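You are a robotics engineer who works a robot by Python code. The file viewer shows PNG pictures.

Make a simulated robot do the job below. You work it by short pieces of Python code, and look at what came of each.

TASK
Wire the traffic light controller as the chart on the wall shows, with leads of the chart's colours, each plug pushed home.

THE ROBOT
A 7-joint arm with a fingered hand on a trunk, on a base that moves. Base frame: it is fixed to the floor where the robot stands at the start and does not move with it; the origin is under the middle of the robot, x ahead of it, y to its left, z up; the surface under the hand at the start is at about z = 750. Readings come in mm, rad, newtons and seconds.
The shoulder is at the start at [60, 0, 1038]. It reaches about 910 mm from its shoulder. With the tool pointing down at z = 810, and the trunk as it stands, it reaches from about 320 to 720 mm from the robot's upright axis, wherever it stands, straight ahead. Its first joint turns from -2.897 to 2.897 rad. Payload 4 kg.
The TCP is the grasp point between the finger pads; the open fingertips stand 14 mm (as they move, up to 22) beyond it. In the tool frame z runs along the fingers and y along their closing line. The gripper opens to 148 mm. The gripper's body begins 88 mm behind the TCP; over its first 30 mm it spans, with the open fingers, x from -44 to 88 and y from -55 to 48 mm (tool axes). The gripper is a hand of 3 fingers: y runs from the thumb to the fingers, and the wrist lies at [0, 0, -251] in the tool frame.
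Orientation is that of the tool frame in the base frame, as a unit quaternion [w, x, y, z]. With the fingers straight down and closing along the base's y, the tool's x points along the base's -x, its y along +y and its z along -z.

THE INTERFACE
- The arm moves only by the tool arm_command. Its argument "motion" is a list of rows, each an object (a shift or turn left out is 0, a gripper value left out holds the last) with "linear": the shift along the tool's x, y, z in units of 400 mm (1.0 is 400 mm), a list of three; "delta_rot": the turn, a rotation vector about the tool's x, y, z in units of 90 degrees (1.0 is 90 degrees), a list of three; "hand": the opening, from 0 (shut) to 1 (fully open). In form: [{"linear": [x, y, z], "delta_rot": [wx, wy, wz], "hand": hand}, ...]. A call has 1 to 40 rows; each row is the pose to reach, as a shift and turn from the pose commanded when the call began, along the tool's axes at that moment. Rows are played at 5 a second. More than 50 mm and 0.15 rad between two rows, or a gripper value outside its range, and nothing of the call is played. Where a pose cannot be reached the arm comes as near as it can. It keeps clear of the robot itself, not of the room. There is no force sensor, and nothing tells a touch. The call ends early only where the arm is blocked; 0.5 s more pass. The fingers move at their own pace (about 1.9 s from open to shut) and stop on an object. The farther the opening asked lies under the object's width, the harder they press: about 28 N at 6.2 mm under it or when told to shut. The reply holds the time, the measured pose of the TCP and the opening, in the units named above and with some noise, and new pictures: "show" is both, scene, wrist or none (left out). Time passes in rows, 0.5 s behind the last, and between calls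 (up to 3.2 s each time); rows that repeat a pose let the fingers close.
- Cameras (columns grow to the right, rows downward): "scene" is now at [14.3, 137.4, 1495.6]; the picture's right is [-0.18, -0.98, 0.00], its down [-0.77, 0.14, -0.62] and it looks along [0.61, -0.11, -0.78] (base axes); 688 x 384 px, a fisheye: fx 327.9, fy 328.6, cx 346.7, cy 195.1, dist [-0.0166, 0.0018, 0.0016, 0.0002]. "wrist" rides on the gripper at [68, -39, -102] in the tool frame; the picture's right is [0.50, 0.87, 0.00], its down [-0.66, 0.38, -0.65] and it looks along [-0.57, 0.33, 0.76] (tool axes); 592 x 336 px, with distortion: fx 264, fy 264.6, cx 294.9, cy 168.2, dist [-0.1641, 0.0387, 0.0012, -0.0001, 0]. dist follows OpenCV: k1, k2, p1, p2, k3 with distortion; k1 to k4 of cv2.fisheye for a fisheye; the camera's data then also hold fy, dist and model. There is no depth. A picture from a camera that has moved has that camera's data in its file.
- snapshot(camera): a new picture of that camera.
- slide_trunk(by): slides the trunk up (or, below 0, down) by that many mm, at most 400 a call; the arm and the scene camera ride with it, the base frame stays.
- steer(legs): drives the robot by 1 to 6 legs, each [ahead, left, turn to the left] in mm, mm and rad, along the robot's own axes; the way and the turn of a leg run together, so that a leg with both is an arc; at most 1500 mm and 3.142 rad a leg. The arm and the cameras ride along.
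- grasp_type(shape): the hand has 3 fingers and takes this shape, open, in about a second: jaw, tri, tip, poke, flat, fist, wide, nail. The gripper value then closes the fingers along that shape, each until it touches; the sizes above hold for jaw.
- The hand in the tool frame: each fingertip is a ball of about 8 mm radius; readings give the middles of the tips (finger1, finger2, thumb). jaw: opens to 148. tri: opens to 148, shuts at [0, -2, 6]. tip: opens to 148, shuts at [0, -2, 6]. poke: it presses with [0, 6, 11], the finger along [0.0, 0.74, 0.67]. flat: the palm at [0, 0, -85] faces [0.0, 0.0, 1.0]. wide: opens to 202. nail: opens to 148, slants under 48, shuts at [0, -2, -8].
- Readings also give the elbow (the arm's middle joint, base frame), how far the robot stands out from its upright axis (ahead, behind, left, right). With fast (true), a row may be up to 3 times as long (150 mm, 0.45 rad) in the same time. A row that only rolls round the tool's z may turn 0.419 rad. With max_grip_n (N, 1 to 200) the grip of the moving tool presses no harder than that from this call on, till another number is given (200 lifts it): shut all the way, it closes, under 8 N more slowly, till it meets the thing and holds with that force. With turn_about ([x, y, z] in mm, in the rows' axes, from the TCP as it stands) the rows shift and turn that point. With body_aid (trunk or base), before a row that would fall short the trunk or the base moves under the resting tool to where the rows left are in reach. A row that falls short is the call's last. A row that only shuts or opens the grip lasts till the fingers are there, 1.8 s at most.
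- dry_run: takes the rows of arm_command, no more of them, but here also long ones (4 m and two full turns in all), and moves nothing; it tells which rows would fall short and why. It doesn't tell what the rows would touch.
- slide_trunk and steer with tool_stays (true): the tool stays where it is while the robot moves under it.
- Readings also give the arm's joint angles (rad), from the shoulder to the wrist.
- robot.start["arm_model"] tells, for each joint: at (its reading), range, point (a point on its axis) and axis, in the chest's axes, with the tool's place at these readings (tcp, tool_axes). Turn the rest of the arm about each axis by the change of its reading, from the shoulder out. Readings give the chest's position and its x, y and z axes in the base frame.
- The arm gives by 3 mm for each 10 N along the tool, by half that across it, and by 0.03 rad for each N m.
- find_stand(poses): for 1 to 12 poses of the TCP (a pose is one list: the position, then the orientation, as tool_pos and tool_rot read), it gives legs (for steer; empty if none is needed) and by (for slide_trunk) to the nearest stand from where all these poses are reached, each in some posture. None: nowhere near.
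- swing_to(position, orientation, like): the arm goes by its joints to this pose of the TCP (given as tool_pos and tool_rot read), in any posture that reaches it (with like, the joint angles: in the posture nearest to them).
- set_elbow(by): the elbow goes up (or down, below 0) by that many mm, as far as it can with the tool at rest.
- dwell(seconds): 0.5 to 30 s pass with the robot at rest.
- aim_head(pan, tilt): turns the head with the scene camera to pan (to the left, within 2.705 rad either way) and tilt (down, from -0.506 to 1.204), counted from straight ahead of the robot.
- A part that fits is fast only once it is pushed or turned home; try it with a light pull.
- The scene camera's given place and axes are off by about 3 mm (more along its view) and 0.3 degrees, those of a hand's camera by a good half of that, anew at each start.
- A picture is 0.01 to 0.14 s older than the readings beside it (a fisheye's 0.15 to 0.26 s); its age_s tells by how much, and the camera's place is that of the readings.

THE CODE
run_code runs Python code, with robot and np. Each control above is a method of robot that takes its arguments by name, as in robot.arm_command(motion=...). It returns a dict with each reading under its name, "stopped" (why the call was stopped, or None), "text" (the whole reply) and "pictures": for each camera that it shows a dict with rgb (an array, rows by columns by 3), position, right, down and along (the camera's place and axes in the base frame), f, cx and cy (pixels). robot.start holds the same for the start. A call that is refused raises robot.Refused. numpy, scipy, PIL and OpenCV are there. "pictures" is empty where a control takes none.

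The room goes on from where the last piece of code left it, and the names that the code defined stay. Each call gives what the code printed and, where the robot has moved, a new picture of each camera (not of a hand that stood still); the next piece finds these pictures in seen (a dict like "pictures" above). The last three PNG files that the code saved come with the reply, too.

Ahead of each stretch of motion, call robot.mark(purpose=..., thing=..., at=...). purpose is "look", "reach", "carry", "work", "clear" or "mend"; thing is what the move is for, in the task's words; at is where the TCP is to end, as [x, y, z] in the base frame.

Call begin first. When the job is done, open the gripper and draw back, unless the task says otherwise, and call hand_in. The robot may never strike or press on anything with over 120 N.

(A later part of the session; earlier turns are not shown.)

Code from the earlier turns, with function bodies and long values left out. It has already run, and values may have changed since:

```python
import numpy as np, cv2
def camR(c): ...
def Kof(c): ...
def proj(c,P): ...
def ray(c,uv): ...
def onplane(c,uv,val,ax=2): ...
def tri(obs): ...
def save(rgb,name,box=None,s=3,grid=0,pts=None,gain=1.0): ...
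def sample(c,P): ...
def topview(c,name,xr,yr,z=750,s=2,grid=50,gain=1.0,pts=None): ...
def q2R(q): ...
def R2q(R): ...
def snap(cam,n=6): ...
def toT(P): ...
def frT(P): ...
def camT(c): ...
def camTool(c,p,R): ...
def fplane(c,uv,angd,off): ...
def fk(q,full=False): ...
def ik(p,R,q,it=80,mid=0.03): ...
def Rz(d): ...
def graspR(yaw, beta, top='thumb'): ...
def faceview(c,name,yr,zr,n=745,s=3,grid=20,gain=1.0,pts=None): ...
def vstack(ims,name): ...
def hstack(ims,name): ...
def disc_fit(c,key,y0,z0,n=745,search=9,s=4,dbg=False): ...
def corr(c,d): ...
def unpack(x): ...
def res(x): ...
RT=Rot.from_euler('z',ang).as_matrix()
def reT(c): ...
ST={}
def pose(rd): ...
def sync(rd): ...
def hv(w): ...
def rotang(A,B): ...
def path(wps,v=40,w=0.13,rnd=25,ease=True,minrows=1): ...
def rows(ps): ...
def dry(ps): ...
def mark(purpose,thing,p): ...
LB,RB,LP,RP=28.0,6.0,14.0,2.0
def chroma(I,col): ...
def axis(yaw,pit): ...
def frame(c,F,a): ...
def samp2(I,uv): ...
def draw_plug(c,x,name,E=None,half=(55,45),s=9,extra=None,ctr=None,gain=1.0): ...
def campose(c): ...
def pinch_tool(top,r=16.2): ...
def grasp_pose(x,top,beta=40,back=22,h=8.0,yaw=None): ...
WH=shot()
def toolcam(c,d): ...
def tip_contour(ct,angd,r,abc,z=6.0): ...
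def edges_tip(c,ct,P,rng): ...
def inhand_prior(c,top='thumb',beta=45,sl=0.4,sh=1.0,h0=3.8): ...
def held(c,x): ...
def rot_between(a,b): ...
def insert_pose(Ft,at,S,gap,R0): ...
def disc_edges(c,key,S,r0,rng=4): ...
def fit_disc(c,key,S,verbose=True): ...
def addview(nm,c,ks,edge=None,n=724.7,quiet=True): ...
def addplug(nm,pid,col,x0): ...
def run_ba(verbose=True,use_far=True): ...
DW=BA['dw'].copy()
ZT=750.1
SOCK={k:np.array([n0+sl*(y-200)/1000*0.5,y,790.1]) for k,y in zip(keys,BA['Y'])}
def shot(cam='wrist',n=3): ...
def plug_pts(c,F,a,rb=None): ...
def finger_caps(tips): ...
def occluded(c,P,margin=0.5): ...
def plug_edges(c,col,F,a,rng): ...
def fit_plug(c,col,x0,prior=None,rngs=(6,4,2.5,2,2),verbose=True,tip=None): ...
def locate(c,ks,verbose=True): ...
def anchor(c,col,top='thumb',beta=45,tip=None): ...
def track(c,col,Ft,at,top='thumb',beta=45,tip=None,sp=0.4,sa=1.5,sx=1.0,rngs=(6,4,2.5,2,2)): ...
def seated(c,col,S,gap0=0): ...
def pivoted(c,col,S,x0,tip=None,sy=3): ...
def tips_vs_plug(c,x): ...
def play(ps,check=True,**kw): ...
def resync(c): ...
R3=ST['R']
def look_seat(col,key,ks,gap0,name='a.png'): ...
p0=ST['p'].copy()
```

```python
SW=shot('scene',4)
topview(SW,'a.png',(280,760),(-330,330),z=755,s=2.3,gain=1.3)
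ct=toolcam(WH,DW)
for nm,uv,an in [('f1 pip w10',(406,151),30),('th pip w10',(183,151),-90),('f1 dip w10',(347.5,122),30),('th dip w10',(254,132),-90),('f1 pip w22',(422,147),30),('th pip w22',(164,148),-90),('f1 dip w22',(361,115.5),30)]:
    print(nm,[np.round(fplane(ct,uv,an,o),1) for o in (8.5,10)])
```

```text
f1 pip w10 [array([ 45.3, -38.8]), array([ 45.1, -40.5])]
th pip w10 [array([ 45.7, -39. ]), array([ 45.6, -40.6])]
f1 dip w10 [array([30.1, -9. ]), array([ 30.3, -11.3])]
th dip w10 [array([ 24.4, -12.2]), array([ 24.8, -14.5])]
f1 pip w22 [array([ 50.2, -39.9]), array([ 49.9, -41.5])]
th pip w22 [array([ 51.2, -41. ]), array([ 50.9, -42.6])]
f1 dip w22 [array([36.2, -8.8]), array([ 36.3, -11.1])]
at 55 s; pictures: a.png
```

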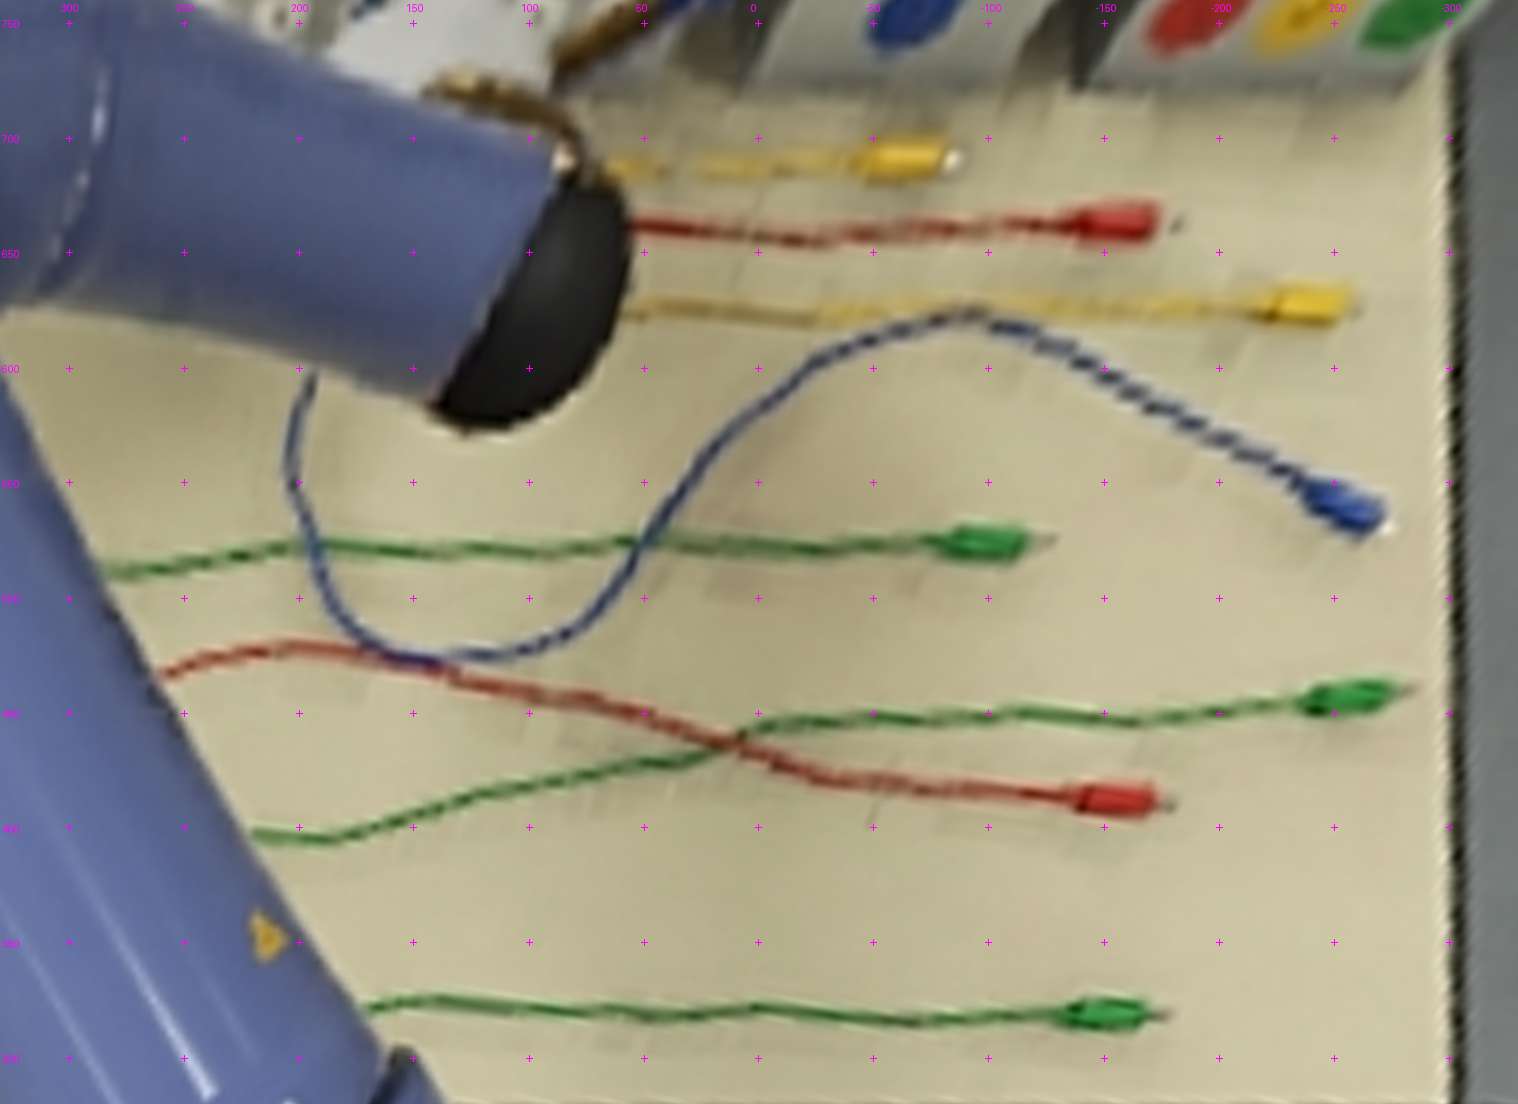

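```python
lib7=r'''
def finger_caps(tips):
    C=[]
    for j,t in enumerate(tips):
        t=np.asarray(t,float); r=np.hypot(t[0],t[1]); u=np.array([t[0],t[1],0])/r
        k=np.clip((82-r)/69.4,0,1)
        dip=np.array([r+(17.5 if j<2 else 12)*k,-10.5 if j<2 else -13]); pip=np.array([45+(r-12.6)*0.55*(1-0.4*(1-k)),-40.5])
        f=lambda q:u*q[0]+np.array([0,0,q[1]])
        C+=[(t+u*1.2,f(dip),9.0,j),(f(dip),f(pip),9.5,j),(f(pip),f([38,-92]),11.5,j)]
    return C
CUR={}
def nearsocks(key):
    y=SOCK[key][1]; return [k for k in sorted(SOCK,key=lambda k:abs(SOCK[k][1]-y)) if abs(SOCK[k][1]-y)<75]
def on_table(x): return [(x[2]-ZT-6)/0.4,x[4]/1.0]
def pre_pose(x,head,top='thumb',beta=45):
    R=graspR(head,beta,top); P=np.array(x[:3],float)-axis(x[3],0)*22; P[2]=ZT+8.5
    return P-R@pinch_tool(top,16)-R[:,2]*20+[0,0,12],R
def see_plug(col,x0,name='a.png',rngs=(14,10,6,4,2.5,2)):
    c=shot(); dz=-0.5*(c['rp']-c['tp'])[2]
    x,E=fit_plug(c,col,x0,prior=lambda x:[(x[2]-ZT-6-dz)/0.4,x[4]/0.7],rngs=rngs)
    draw_plug(c,x,name,E,half=(75,55),s=7,gain=1.15); CUR.update(c=c,x=x,col=col); return c,x
def take(thing,head=None,top='thumb',beta=45,back=22.0,shift=(0,0,0),w=11,w0=22):
    c,x=CUR['c'],CUR['x']; head=x[3] if head is None else head; R=graspR(head,beta,top)
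    off=c['tp']-c['cp']; off[2]=0.5*(off[2]+(c['rp']-c['cp'])[2])
    P=x[:3]-axis(x[3],0)*back+shift; P[2]=ZT+8.8; P-=off
    pg=P-R@pinch_tool(top,16.0); pa=pg.copy(); pa[2]=(P-R@pinch_tool(top,(w0+16)/2))[2]; pg[2]-=2.3
    mark('reach',thing,pg); CUR.update(top=top,beta=beta,thing=thing,w=w)
    ps=path([(pa+[0,0,6]-R[:,2]*3,R,w0),(pa,R,w0)],v=13,rnd=4)+[(pa,R,w),(0.5*(pa+pg),R,w),(pg,R,w)]
    play(ps,max_grip_n=7); return check_take()
def check_take(tip=None,c=None):
    c=c or shot(); top,beta=CUR['top'],CUR['beta']; x0=CUR['x']
    sgn=1 if top=='thumb' else -1
    G=c['tR']@graspR(0,beta,top).T; Pm=c['tp']+c['tR']@pinch_tool(top,14); zt=ZT+6-0.5*(c['rp']-c['tp'])[2]
    def pr(x):
        a=axis(x[3],x[4]); d=(x[:3]+a*((Pm-x[:3])@a)-Pm)@G
        return [(d[1]-0.5*sgn)/0.6,(x[2]-zt)/0.6,x[4]/0.7,(x[3]-x0[3])/8]
    x,E=fit_plug(c,CUR['col'],x0,prior=pr,tip=tip,rngs=(8,6,4,2.5,2)); inhand_prior(c,top,beta)[1](x); tips_vs_plug(c,x)
    draw_plug(c,x,'a.png',E,half=(55,50),s=9,gain=1.3,ctr=(297,135)); CUR['Ft'],CUR['at']=held(c,x); CUR['cg']=c; return x
def carry_plan(key,vias,gap=9,lift=30,v=26,w=0.09):
    top,beta=CUR['top'],CUR['beta']; a=graspR(0,beta,top)@CUR['at']
    R0=graspR(-np.degrees(np.arctan2(a[1],a[0])),beta,top)
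    pI,RI=insert_pose(CUR['Ft'],CUR['at'],SOCK[key]+[-0.7,0,0],gap,R0); CUR['key']=key
    p0,R0=ST['p'].copy(),ST['R']; ps=[(p0+[0,0,z],R0,CUR['w']) for z in (3,9)]
    keep=ST['p']; ST['p']=ps[-1][0]
    wps=[(p0+[0,0,lift],R0,CUR['w'])]+[(np.array(p,float),graspR(h,b,top),None) for p,h,b in vias]+[(pI+[-22,0,10],RI,None),(pI,RI,None)]
    ps+=path(wps,v=v,w=w,rnd=30); ST['p']=keep; CUR['pI']=pI
    return ps
def carry(ps):
    mark('carry',CUR['thing']+' to socket '+CUR['key'],CUR['pI']); play(ps); return aim()
def aim(tip=None,c=None,**kw):
    c=c or shot(); key=CUR['key']; tS=locate(c,CUR.get('ks') or nearsocks(key)); S=SOCK[key]+tS
    x,E=track(c,CUR['col'],CUR['Ft'],CUR['at'],CUR['top'],CUR['beta'],tip=tip,**kw)
    d=S-(x[:3]+axis(x[3],x[4])*LP); print('hole - pin tip',d,'plug yaw,pitch',x[3:5])
    draw_plug(c,x,'a.png',E,half=(60,58),s=9,gain=1.3,ctr=(295,125),extra=np.array([S-[t,0,0] for t in range(0,10,2)]))
    CUR.update(ca=c,xa=x,d=d,Sc=S-(c['tp']-c['cp'])); return d
def seat_view(gap0,pit=0,name='a.png',sy=3,c=None):
    c=c or shot(); key=CUR['key']; tS=locate(c,CUR.get('ks') or nearsocks(key)); S=SOCK[key]+tS
    x,E=pivoted(c,CUR['col'],S,np.r_[S-axis(0,pit)*gap0,0,pit],sy=sy); tips_vs_plug(c,x)
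    draw_plug(c,x,name,E,half=(60,50),s=9,gain=1.4,ctr=(297,132)); CUR.update(cs=c,xs=x,S=S); return x
def start(d=None,deep=5.0):
    d=CUR['d'] if d is None else np.array(d,float); p0=ST['p'].copy(); R=ST['R']; w=CUR['w']
    mark('work',CUR['thing']+' into socket '+CUR['key'],p0+d+[deep,0,0])
    q=p0+d
    ns=[n for n in (-0.7*d[0],-3.5,-1.0,1.5,3.5) if n>-d[0]]+[deep]
    play([(q+[n,0,0],R,w) for n in sorted(ns)]); return seat_view(11.3)
def sink(beta=35,look=True):
    R=graspR(0,beta,CUR['top']); a=axis(0,10); up=np.array([-a[2],0,a[0]])
    P=CUR['Sc']-a*(11.2+23.5)-up*3.5; p=P-R@pinch_tool(CUR['top'],14); CUR['R2']=R
    play([(ST['p']+[-1.5,0,0],ST['R'],24)]+path([(p,R,24)],v=7,w=0.09))
    if look: return seat_view(11.2,9,sy=6)
def home(grip=20,give=5.5,fit=True):
    R=CUR['R2']; top=CUR['top']; Sc=CUR['Sc']; gap=11.2; p3=ST['p'].copy()
    if fit:
        c,x=CUR['cs'],CUR['xs']; off=c['tp']-c['cp']; Sc=CUR['S']-off; CUR['Sc']=Sc; a=axis(x[3],x[4]); gap=(CUR['S'][0]-x[0])/a[0]
        up=np.cross(a,[-a[1],a[0],0]); p3=x[:3]-a*23.5-up*3.5-off-R@pinch_tool(top,14)
    p4=Sc+[-gap-23.5,0,-2.8]-R@pinch_tool(top,14)
    play([(p3,R,11),(0.5*(p3+p4),R,11),(p4,R,11)],max_grip_n=7)
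    T=gap+give+1.0
    play([(p4+[t,0,0],R,11) for t in (0.5,2,0.3*T,0.55*T,0.8*T,T,T)],max_grip_n=grip)
    return seat_view(0.5,0,sy=1.5)
def pull(extra=2.0):
    c=CUR['cs']; give=-0.5*((c['tp']-c['cp'])[0]+(c['rp']-c['cp'])[0])+(CUR['ca']['tp']+CUR['ca']['rp']-2*CUR['ca']['cp'])[0]/2
    p0=ST['p'].copy(); R=ST['R']; b=min(give,7)+extra; print('give',round(give,1))
    play([(p0+[-0.5*b,0,0],R,11),(p0+[-b,0,0],R,11)]); return seat_view(0.3,0,sy=1.5,name='b.png')
def release():
    p0=ST['p'].copy(); R=ST['R']; mark('clear',CUR['thing']+' in socket '+CUR['key'],p0+[-20,0,26])
    play([(p0+[1,0,0],R,22),(p0+[-1,0,4],R,22),(p0+[-8,0,14],R,22),(p0+[-20,0,26],R,22)]); return seat_view(0.3,1,sy=1.5)
def trim():
    """move the book-kept pose toward the measured one (free air only)"""
    c=CUR['ca']; return 0.5*(c['tp']+c['rp'])-c['cp']
def simq(ps,q=None):
    q=np.array(ST['rd']['joint angles']) if q is None else q; ch=toT(ST['rd']['chest position']); Rc=RT.T@np.array(ST['rd']['chest axes']).T; out=[]
    for p,R,w in ps:
        q,e=ik(Rc.T@(p-ch),Rc.T@R,q,it=16,mid=0.02); out.append(np.r_[q,e])
    return np.array(out)
'''
open('lib7.py','w').write(lib7); exec(lib7)
xg=np.array([626,-253,756,-90,0.])
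pB,Rg=pre_pose(xg,-90)
ps=path([(np.array([640,150,860]),graspR(-5,55),22),(np.array([610,0,880]),graspR(-55,70),22),(pB+[0,30,30],Rg,22),(pB,Rg,22)],v=40,w=0.13,rnd=40)
dry(ps); print(simq(ps)[::2])
```

```text
19 rows; every row is in reach
fingertips at the last pose, as now bent (base frame): [[498.0, -413.0, 784.0], [528.0, -424.0, 784.0], [506.0, -437.0, 804.0]]
[[ -0.73   1.13  -1.05   2.12   2.6    0.93   1.17   0.  ]
 [ -0.67   0.88  -1.03   2.08   2.11   0.68   1.4    0.  ]
 [ -0.57   0.74  -0.95   2.01   1.6    0.5    1.89   0.  ]
 [ -0.56   0.8   -1.04   1.93   1.31   0.54   2.37   0.  ]
 [ -0.54   0.93  -1.18   1.82   1.18   0.72   2.74   0.  ]
 [ -0.48   1.08  -1.3    1.69   1.15   0.9    3.     1.12]
 [ -0.43   1.46  -1.58   1.6    1.43   1.08   3.    43.03]
 [ -0.31   1.71  -1.74   1.45   1.53   1.11   3.   127.44]
 [ -0.14   1.86  -1.88   1.23   1.53   1.1    3.   223.79]
 [ -0.05   1.9   -1.9    1.13   1.54   1.07   3.   246.44]]
at 55 s; pictures: scene, wrist
```

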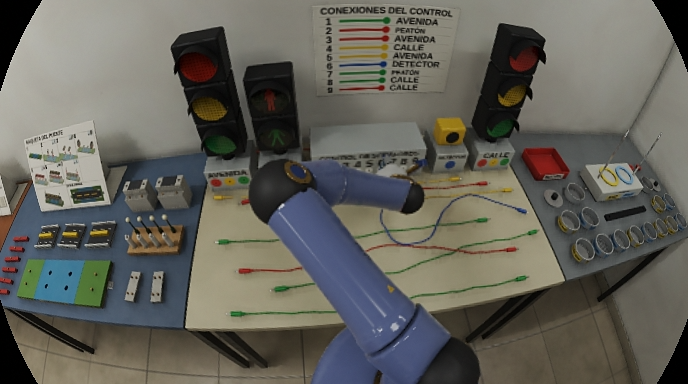

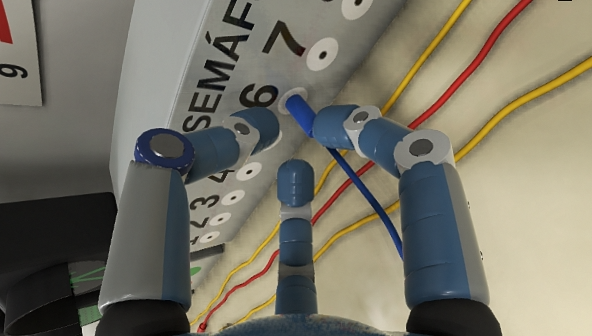

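```python
def drylong(wps):
    r_=robot.dry_run(motion=rows([(np.array(p,float),graspR(h,b,t),22) for p,h,b,t in wps])); print(r_['text'].split('\n')[0])
for top in ('thumb','f1'):
    pre=[((640,150,860),-5,55,top),((610,0,880),-55,70,top),((626,-200,810),-90,45,top),((626,-233,767),-90,45,top),((626,-233,810),-90,45,top)]
    drylong(pre+[((590,-290,820),-50,45,top),((640,-230,810),0,45,top),((690,-211,800),0,45,top),((700,-211,797),0,35,top)])
    drylong(pre+[((590,0,850),-50,45,top),((640,214,810),0,45,top),((690,214,800),0,45,top),((700,214,797),0,35,top)])
# joint paths for other stands, in my own model
def postures(stand,seq,q):
    for p,h,b,t in seq:
        q,e=ik(np.array(p)-stand,graspR(h,b,t),q,it=60,mid=0.02); print(p,h,b,t,q,round(e,1))
def interp(seq,n=4):
    o=[]
    for A,B in zip(seq[:-1],seq[1:]):
        for s in np.arange(n)/n: o.append((np.round(np.array(A[0])*(1-s)+np.array(B[0])*s),A[1]*(1-s)+B[1]*s,A[2]*(1-s)+B[2]*s,A[3]))
    return o+[seq[-1]]
postures(np.array([34,-100,1036]),interp([((626,-233,767),-90,45,'thumb'),((690,-256,800),0,45,'thumb'),((700,-256,797),0,35,'thumb')],3),[0.3,1,0.5,1.7,-1.6,1.1,-0.7])
postures(np.array([34,-100,1036]),interp([((315,-140,767),-90,45,'thumb'),((690,355,800),0,45,'thumb'),((700,355,797),0,35,'thumb')],3),[0.3,1,0.5,1.7,-1.6,1.1,-0.7])
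```

```text
every row is in reach
every row is in reach
every row is in reach
every row is in reach
[ 626. -233.  767.] -90.0 45.0 thumb [ 0.07  1.05  0.24  1.45 -1.16  1.14 -0.72] 0.0
[ 647. -241.  778.] -60.00000000000001 45.0 thumb [-0.02  0.87  0.01  1.78 -1.53  0.68 -0.72] 0.0
[ 669. -248.  789.] -30.000000000000004 45.0 thumb [ 0.35  0.8   0.25  1.95 -2.33  0.53 -0.61] 0.0
[ 690. -256.  800.] 0.0 45.0 thumb [ 1.01  1.04  0.87  1.87 -2.43  0.34 -1.5 ] 0.0
[ 693. -256.  799.] 0.0 41.66666666666667 thumb [ 1.12  1.19  1.03  1.89 -2.47  0.47 -1.63] 0.0
[ 697. -256.  798.] 0.0 38.333333333333336 thumb [ 1.18  1.29  1.09  1.9  -2.57  0.53 -1.65] 0.0
(700, -256, 797) 0 35 thumb [ 1.22  1.38  1.14  1.91 -2.68  0.57 -1.65] 0.0
[ 315. -140.  767.] -90.0 45.0 thumb [-0.09  0.78  0.47  2.51 -1.27  1.06  0.25] 0.0
[440.  25. 778.] -60.00000000000001 45.0 thumb [-0.51  0.79  0.37  2.12 -1.23  1.11 -0.22] 0.0
[565. 190. 789.] -30.000000000000004 45.0 thumb [-0.72  0.91  0.21  1.66 -1.32  0.97 -0.75] 0.0
[690. 355. 800.] 0.0 45.0 thumb [-0.73  1.21  0.22  0.94 -1.23  0.75 -1.53] 0.0
[693. 355. 799.] 0.0 41.66666666666667 thumb [-0.81  1.21  0.06  0.97 -1.2   0.68 -1.45] 0.0
[697. 355. 798.] 0.0 38.333333333333336 thumb [-0.87  1.22 -0.07  0.99 -1.19  0.63 -1.36] 0.0
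(700, 355, 797) 0 35 thumb [-0.94  1.24 -0.19  1.   -1.2   0.59 -1.27] 0.0
at 55 s; pictures: scene, wrist
```

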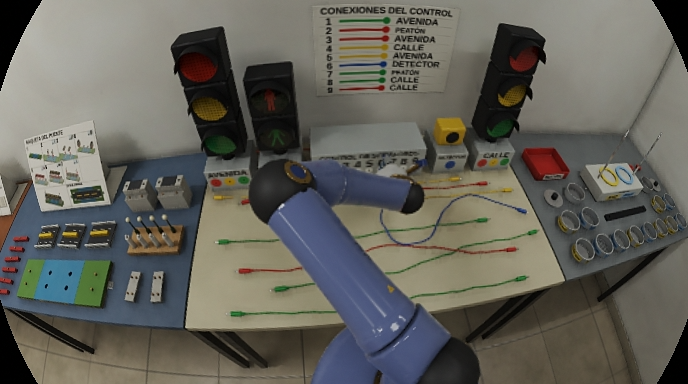

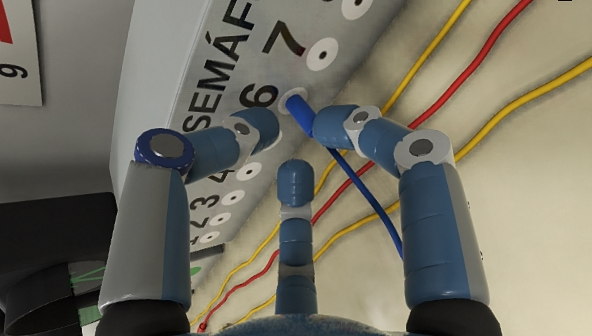

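```python
mark('reach','yellow lead, right plug',pB)
rd=play(ps)
c,x=see_plug('yellow',xg)
drylong([((626,-233,767),-90,45,'thumb'),((626,-233,810),-90,45,'thumb'),((590,-290,820),-50,45,'thumb'),((640,-230,810),0,45,'thumb'),((690,-211,800),0,45,'thumb'),((700,-211,797),0,35,'thumb')])
```

```text
t=60.1 rows=19 p=[ 625.09 -219.04  793.3 ] err=[-0.91 -0.77 -1.34] rot=[ 0.1   0.01 -0.07] w=21.7 tips=[[15.6, 9.1, 6.3], [-15.1, 9.3, 6.1], [0.4, -19.5, 5.6]] q=[0.346, 1.143, -0.239, 1.127, 2.335, -0.709, 1.756]
cam pose - cmd [-1.48 -0.77 -0.64] [ 0.21 -0.18  0.03]
plug [ 624.46 -250.49  756.42  -90.84   -0.08   -0.1 ] sd [0.2  0.26 0.39 0.47 0.68 0.12] n [32, 13, 2, 18] rms 0.34
every row is in reach
at 60 s; pictures: scene, wrist, a.png
```

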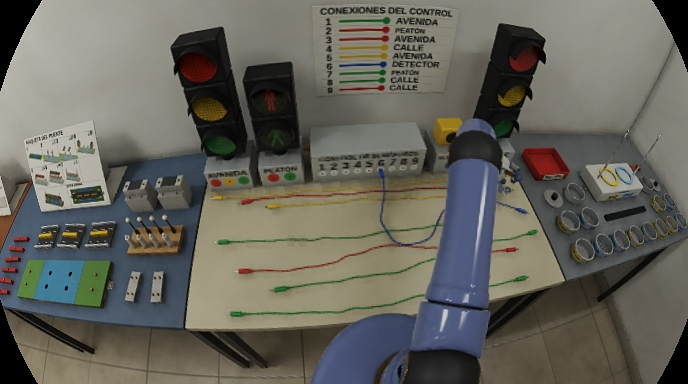

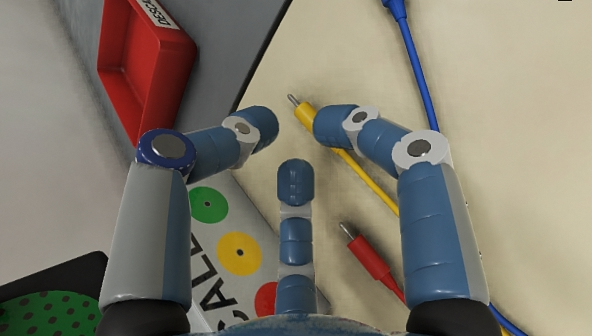

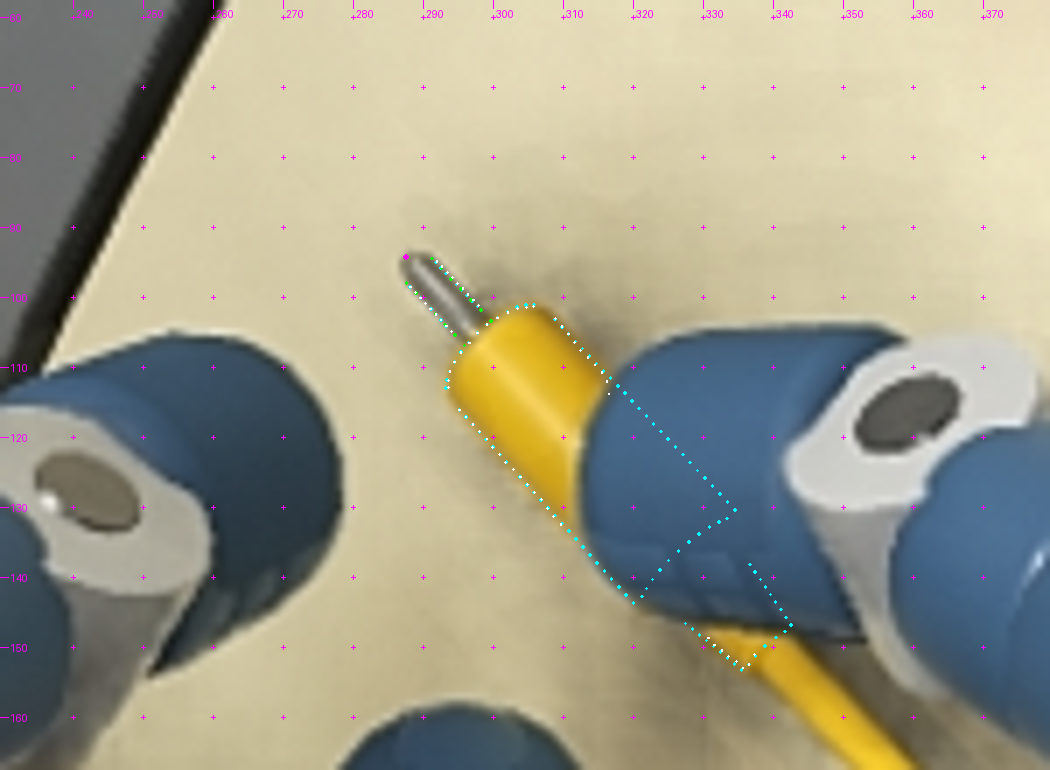

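```python
x=take('yellow lead, right plug')
ps=carry_plan('Cy',[((590,-300,825),-55,45),((610,-260,825),-15,45)]); dry(ps)
```

```text
t=62.8 rows=8 p=[ 625.34 -230.77  766.6 ] err=[-0.89 -1.63 -0.89] rot=[-0.08 -0.08  0.03] w=10.5 tips=[[13.3, 6.1, 6.1], [-13.4, 5.9, 7.2], [-0.1, -14.2, 5.6]] q=[0.367, 1.225, -0.237, 1.051, 2.332, -0.712, 1.77]
cam pose - cmd [-0.76  0.48  0.53] [-0.08 -0.18  0.05]
plug [ 624.42 -249.65  756.13  -91.36    0.56   -0.06] sd [0.27 0.26 0.45 0.4  0.61 0.1 ] n [44, 7, 14, 10] rms 0.47
in hand: front 21.9 ahead of pinch, lat -0.6, up -2.7, yaw -0.6, pitch 0.5
  tip behind front 20.8 offset [-12.71   0.34   3.42] dist 13.2
  tip behind front 20.2 offset [14.   -0.3   2.87] dist 14.3
  tip behind front 6.9 offset [ 0.78  0.16 18.06] dist 18.1
24 rows; every row is in reach
fingertips at the last pose, as now bent (base frame): [[558.0, -443.0, 792.0], [567.0, -420.0, 792.0], [576.0, -436.0, 807.0]]
at 63 s; pictures: scene, wrist, a.png
```

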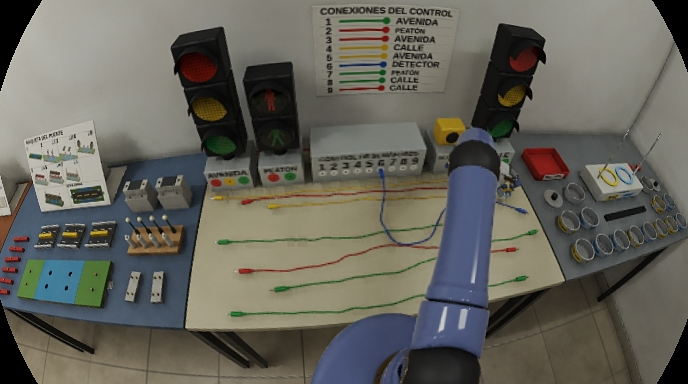

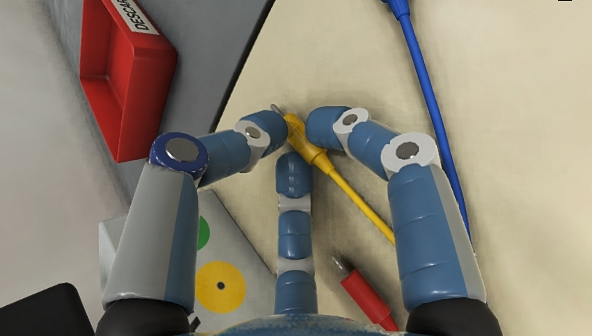

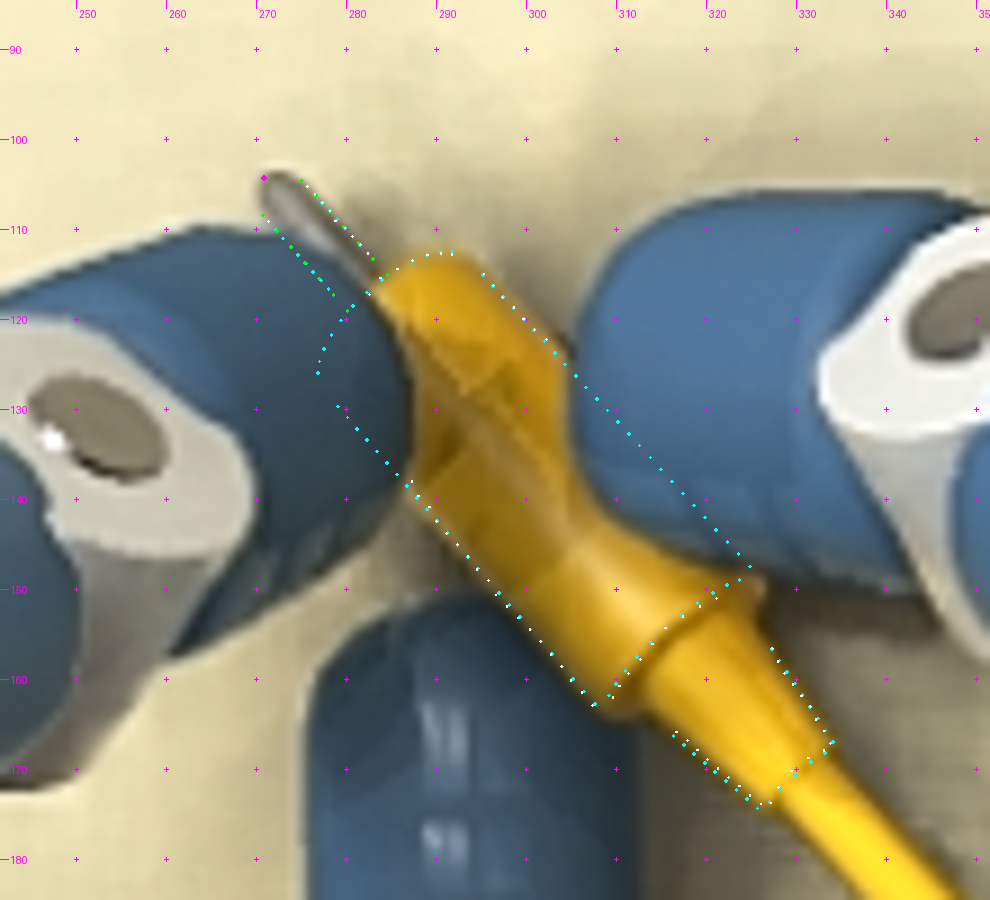

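```python
d=carry(ps)
```

```text
t=68.3 rows=24 p=[ 676.82 -210.53  801.  ] err=[-0.52 -0.08 -1.19] rot=[-0.24  0.03  0.1 ] w=10.9 tips=[[11.7, 6.3, 6.0], [-11.6, 7.7, 5.7], [-0.1, -14.2, 5.6]] q=[0.749, 1.122, -0.152, 1.124, 1.25, 0.688, 1.424]
cam pose - cmd [-0.66 -1.06  0.24] [-0.02  0.02  0.11]
sockets shift [-0.49  0.    0.88 -0.08] sd [0.18 0.11 0.23 0.03] [('Cy', 45), ('Cg', 34)] expected [-0.07 -0.49  0.72]
plug [ 696.65 -212.04  791.08    1.48    2.7    -0.11] sd [0.2  0.26 0.46 0.57 0.99 0.09] n [45, 7, 12, 9] rms 0.54
in hand: front 20.5 ahead of pinch, lat -1.1, up -3.3, yaw 0.8, pitch 3.2
hole - pin tip [10.83  0.63 -0.76] plug yaw,pitch [1.48 2.7 ]
at 68 s; pictures: scene, wrist, a.png
```

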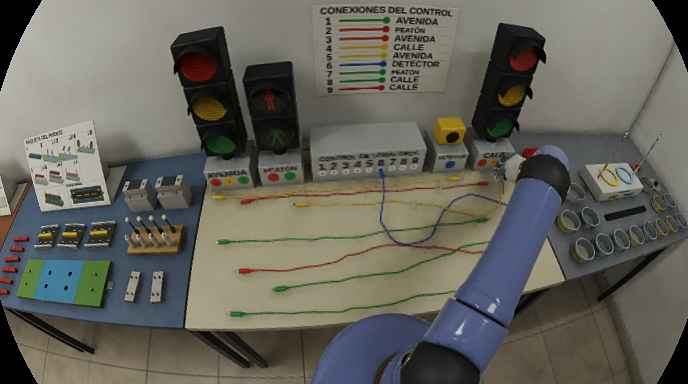

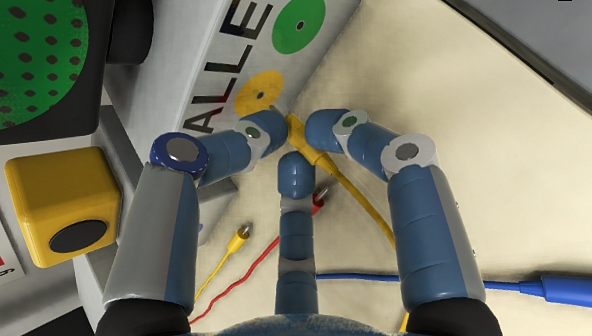

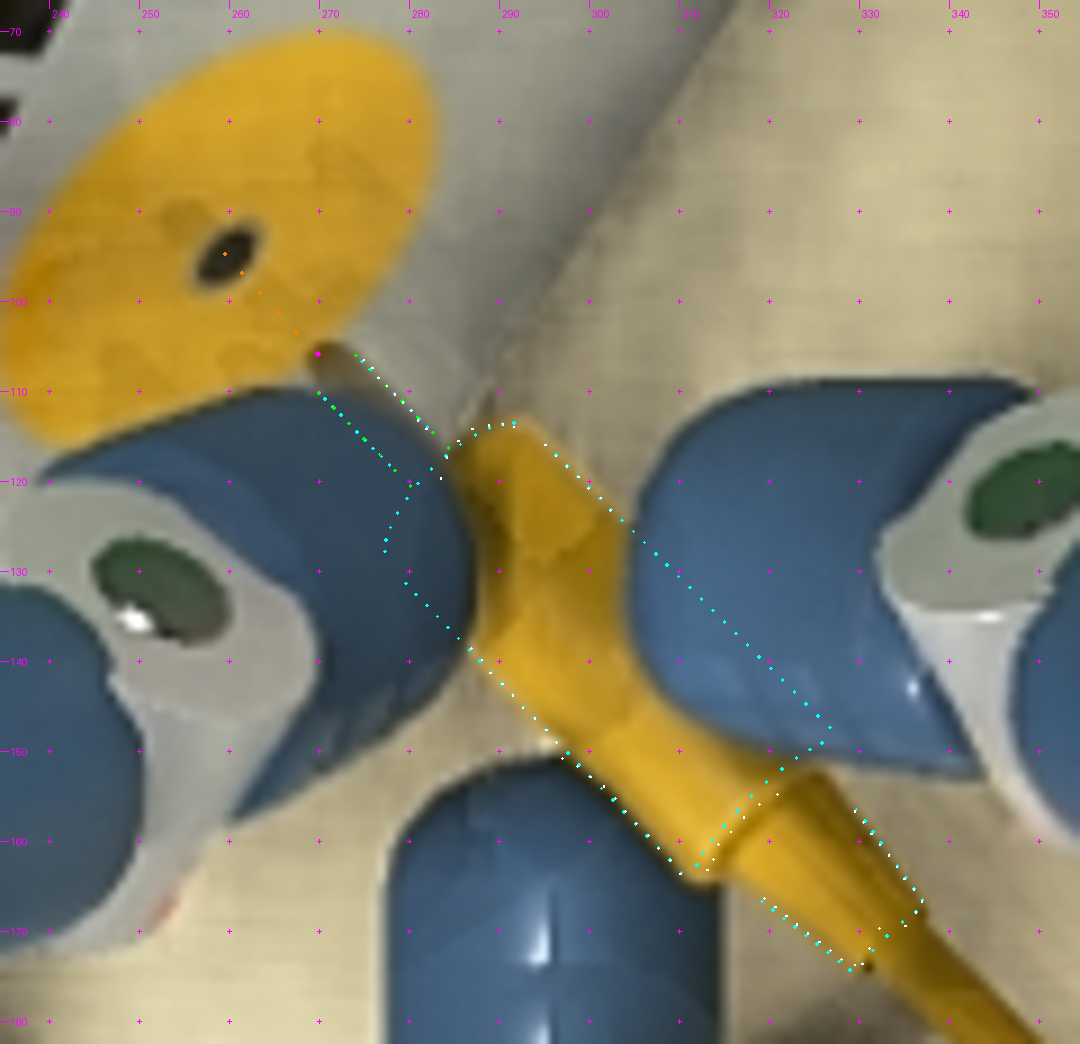

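```python
x=start([10.3,0.15,-0.15])
```

```text
t=70.0 rows=6 p=[ 691.77 -212.08  800.7 ] err=[-0.87 -1.79 -1.34] rot=[-0.18  0.04 -0.04] w=10.2 tips=[[10.7, 6.8, 5.4], [-11.6, 7.7, 5.7], [-0.1, -14.2, 5.6]] q=[0.728, 1.161, -0.171, 1.044, 1.225, 0.698, 1.492]
cam pose - cmd [-0.06 -2.05 -0.02] [-0.05  0.08  0.09]
sockets shift [-0.53  0.46  0.27 -0.08] sd [0.15 0.08 0.24 0.03] [('Cy', 25), ('Cg', 48)] expected [ 0.41 -0.13  0.66]
plug [ 711.21 -211.02  787.79    0.8    14.56    0.04] sd [0.38 0.33 0.52 1.3  2.31 0.14] n [44, 7, 8, 9] rms 0.58
pin depth 3.46 yaw 0.8 pitch 14.6
  tip behind front 17.7 offset [ -2.45 -11.82  10.07] dist 15.7
  tip behind front 18.3 offset [-2.58 10.49  9.36] dist 14.3
  tip behind front -0.6 offset [-5.18 -1.08 20.02] dist 20.7
at 70 s; pictures: scene, wrist, a.png
```

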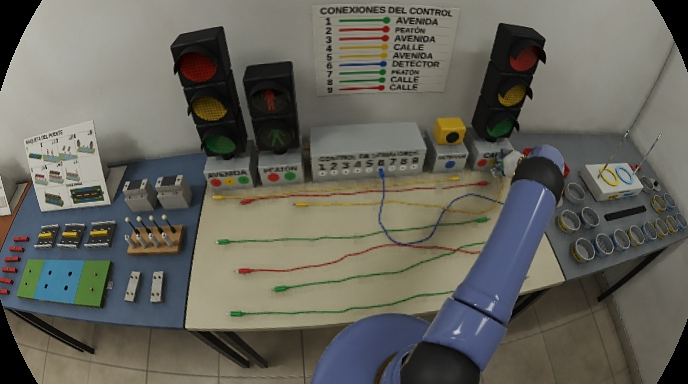

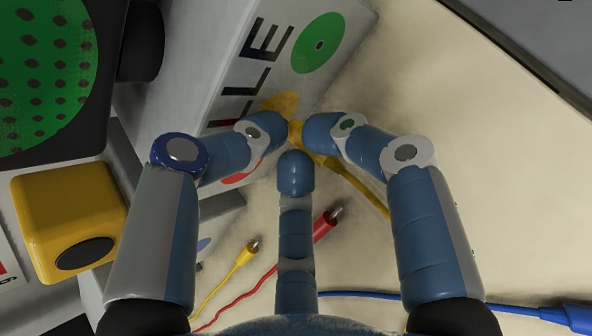

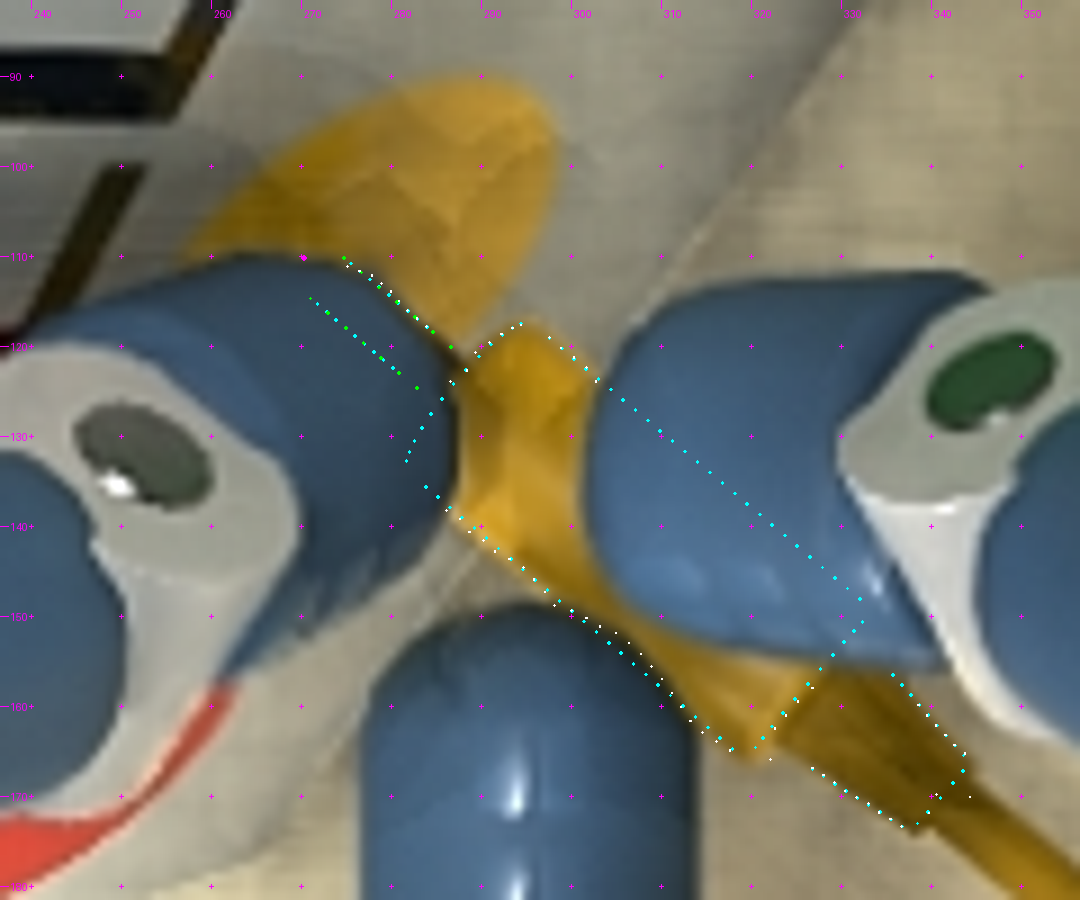

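```python
def sink(beta=35,look=True,pit=None):
    pit=max(11,CUR['xs'][4]) if pit is None else pit
    c=CUR['cs']; R=graspR(0,beta,CUR['top']); a=axis(0,pit); up=np.array([-a[2],0,a[0]])
    P=CUR['Sc']-a*(11.0+23.5)-up*3.5; p=P-R@pinch_tool(CUR['top'],14); CUR['R2']=R
    play([(ST['p']+[-2,0,0.5],ST['R'],24)]+path([(p,R,24)],v=7,w=0.09))
    if look: return seat_view(11.0,pit,sy=6)
x=sink()
```

```text
t=72.0 rows=6 p=[ 689.39 -211.99  787.5 ] err=[ 0.69 -2.01 -0.36] rot=[-0.28 -0.06  0.04] w=23.5 tips=[[17.7, 9.7, 6.2], [-16.5, 10.2, 6.4], [0.2, -20.2, 5.6]] q=[0.874, 1.183, 0.049, 1.161, 1.487, 0.628, 1.058]
cam pose - cmd [ 0.19 -1.37 -2.09] [-0.29 -0.01  0.03]
sockets shift [-1.16  0.6  -1.55 -0.1 ] sd [0.1  0.07 0.11 0.03] [('Cy', 26), ('Cg', 41), ('Cr', 21)] expected [-0.25  0.32 -0.86]
plug [ 710.49 -210.69  785.75    0.64   14.49    0.18] sd [0.59 0.38 0.47 1.06 1.73 0.12] n [65, 5, 16, 0] rms 0.48
pin depth 3.37 yaw 0.6 pitch 14.5
  tip behind front 24.4 offset [  1.57 -18.16  -5.28] dist 19.0
  tip behind front 24.4 offset [ 1.37 16.03 -5.99] dist 17.2
  tip behind front 1.9 offset [-3.57 -0.77 13.84] dist 14.3
at 72 s; pictures: scene, wrist, a.png
```

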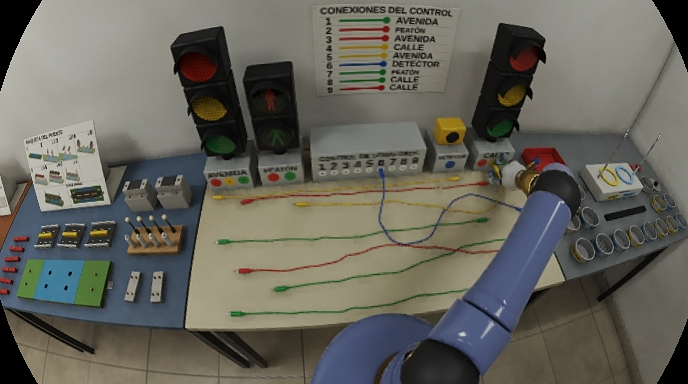

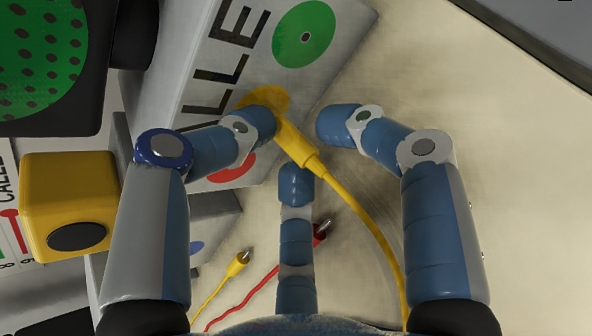

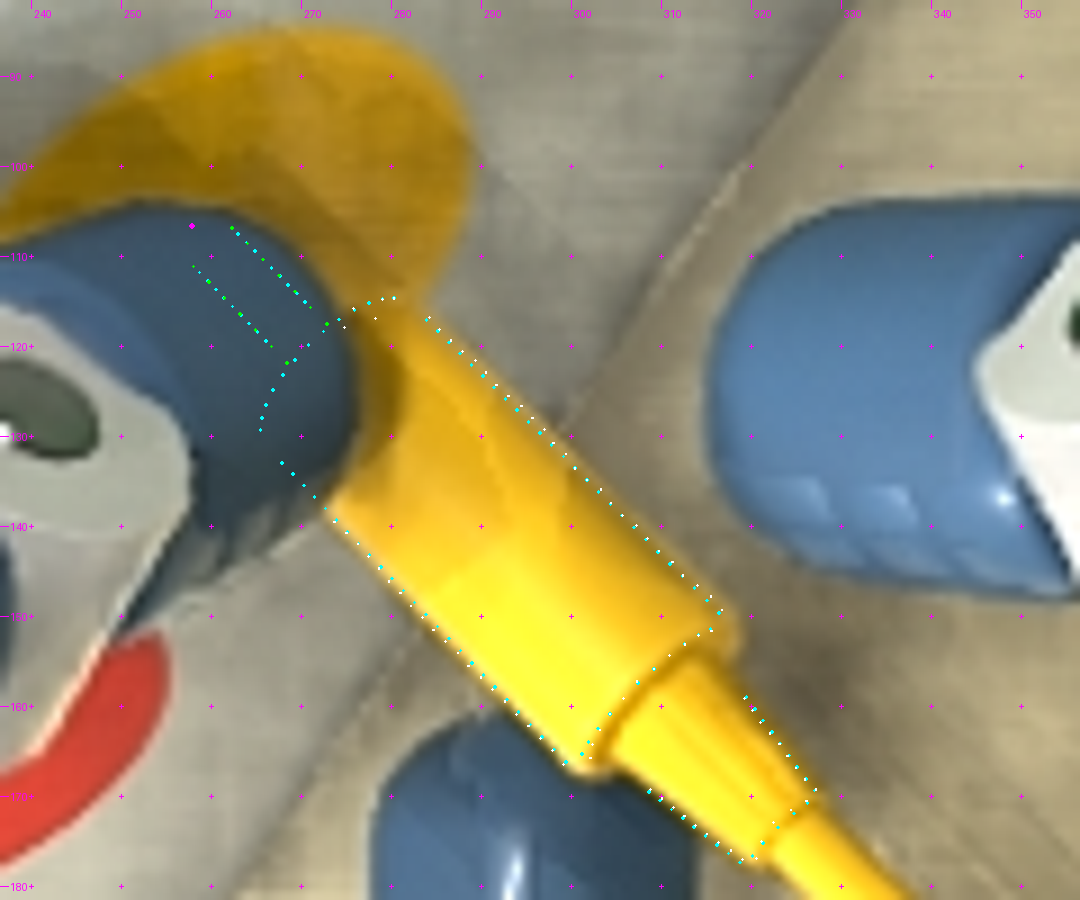

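```python
def home(grip=20,give=5.5,fit=True,below=2.5):
    R=CUR['R2']; top=CUR['top']; Sc=CUR['Sc']; gap=11.0; p3=ST['p'].copy()
    if fit:
        c,x=CUR['cs'],CUR['xs']; off=c['tp']-c['cp']; Sc=CUR['S']-off; CUR['Sc']=Sc; a=axis(x[3],x[4]); gap=(CUR['S'][0]-x[0])/a[0]
        up=np.cross(a,[-a[1],a[0],0]); p3=x[:3]-a*23.5-up*below-off-R@pinch_tool(top,14)
    p4=Sc+[-gap-23.5+0.8,0,-2.2]-R@pinch_tool(top,14)
    mark('work',CUR['thing']+' pushed home in socket '+CUR['key'],p4+[gap,0,0])
    play([(p3,R,11),(0.5*(p3+p4),R,11),(p4,R,11)],max_grip_n=7)
    T=gap+give+0.5
    play([(p4+[t,0,0],R,11) for t in (0.5,2,0.3*T,0.55*T,0.8*T,T)],max_grip_n=grip)
    return seat_view(0.5,0,sy=1.5)
x=home()
```

```text
t=73.0 rows=3 p=[ 687.59 -209.67  795.9 ] err=[ 1.23 -0.59 -1.71] rot=[-0.28 -0.06  0.04] w=13.9 tips=[[12.2, 6.7, 6.1], [-13.1, 7.1, 6.3], [0.1, -14.6, 5.4]] q=[0.876, 1.157, 0.047, 1.185, 1.482, 0.632, 1.065]
t=74.9 rows=6 p=[ 696.5 -212.8  796.9] err=[-6.49 -3.72 -0.71] rot=[-0.14  0.15  0.04] w=14.4 tips=[[9.9, 6.9, 5.1], [-10.2, 7.7, 4.4], [0.9, -9.2, 2.1]] q=[0.853, 1.18, 0.033, 1.129, 1.456, 0.628, 1.122]
cam pose - cmd [-6.57 -2.56  0.28] [-0.15  0.23  0.11]
sockets shift [-1.37  0.56  0.75 -0.09] sd [0.09 0.07 0.11 0.03] [('Cy', 25), ('Cg', 48), ('Cr', 21)] expected [-0.04  0.58  0.49]
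plug [ 715.72 -210.21  791.02   -0.72    0.35    0.09] sd [0.71 0.36 0.49 1.14 1.73 0.14] n [38, 2, 16, 2] rms 0.57
pin depth 9.14 yaw -0.7 pitch 0.3
  tip behind front 19.0 offset [ -0.14 -11.59  -1.57] dist 11.7
  tip behind front 20.3 offset [ 0.12  8.49 -1.87] dist 8.7
  tip behind front 12.2 offset [-0.11 -2.45 13.24] dist 13.5
at 75 s; pictures: scene, wrist, a.png
```

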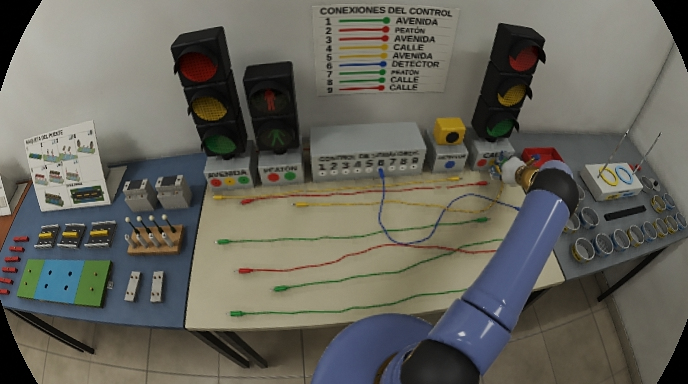

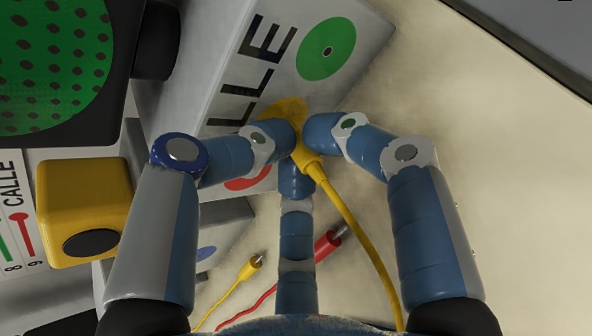

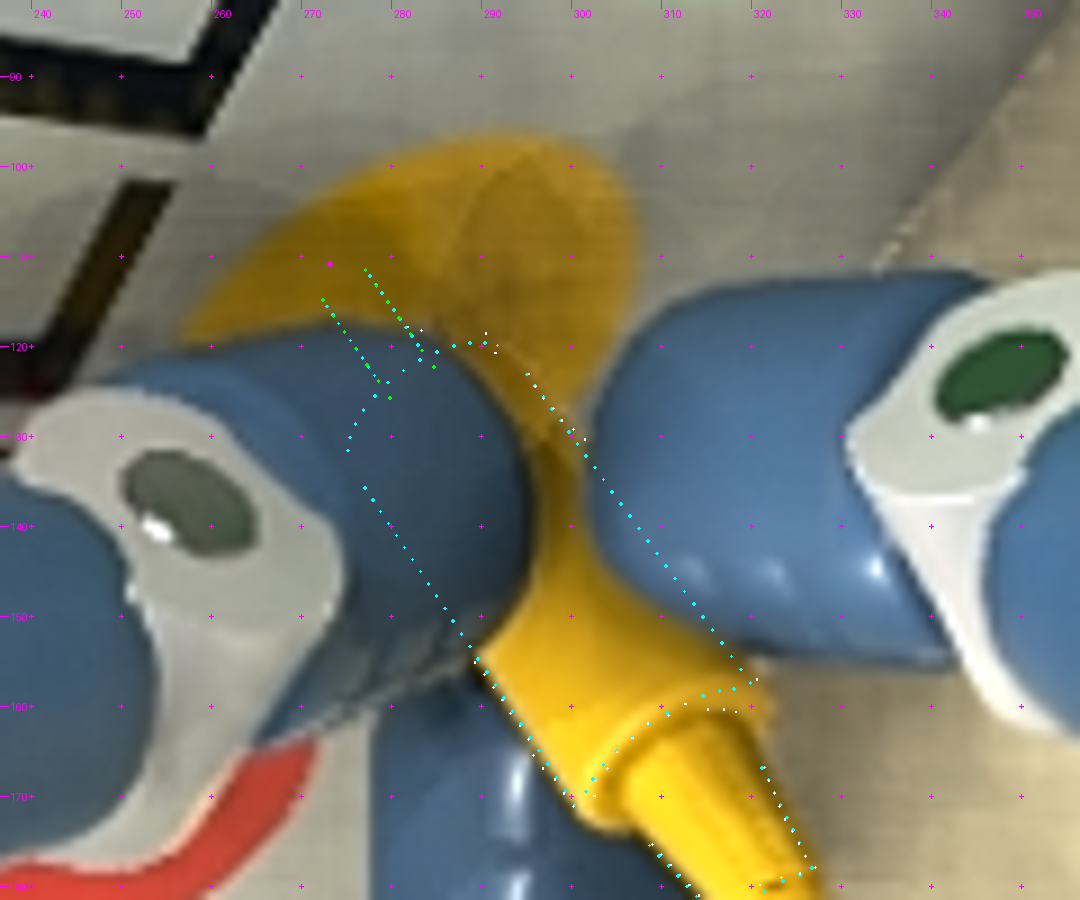

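```python
p0=ST['p'].copy(); R=ST['R']
rd=play([(p0+[0,1.0,0],R,5),(p0+[1,1.5,0],R,5),(p0+[3.5,2,0],R,5),(p0+[6,2,0],R,5)],max_grip_n=24)
x=seat_view(0.5,0,sy=1.5)
```

```text
t=76.1 rows=4 p=[ 699.5  -210.21  796.7 ] err=[-9.5  -3.13 -0.91] rot=[-0.2   0.33 -0.24] w=13.9 tips=[[9.9, 6.9, 5.1], [-10.5, 7.0, 4.7], [-0.1, -7.1, 1.4]] q=[0.846, 1.182, 0.031, 1.122, 1.452, 0.621, 1.133]
cam pose - cmd [-10.19  -4.     0.02] [-0.21  0.32 -0.01]
sockets shift [-1.97  0.3   0.01 -0.09] sd [0.18 0.08 0.22 0.03] [('Cy', 20), ('Cg', 48)] expected [-0.35 -0.44  0.46]
plug [ 716.24 -210.37  790.36   -0.92   -0.25   -0.  ] sd [0.53 0.36 0.49 0.76 1.22 0.12] n [35, 3, 15, 1] rms 0.52
pin depth 10.26 yaw -0.9 pitch -0.2
  tip behind front 17.1 offset [ -0.18 -10.92  -1.34] dist 11.0
  tip behind front 17.8 offset [ 0.15  9.47 -1.27] dist 9.6
  tip behind front 12.2 offset [ 0.04 -0.79 12.2 ] dist 12.2
at 76 s; pictures: scene, wrist, a.png
```

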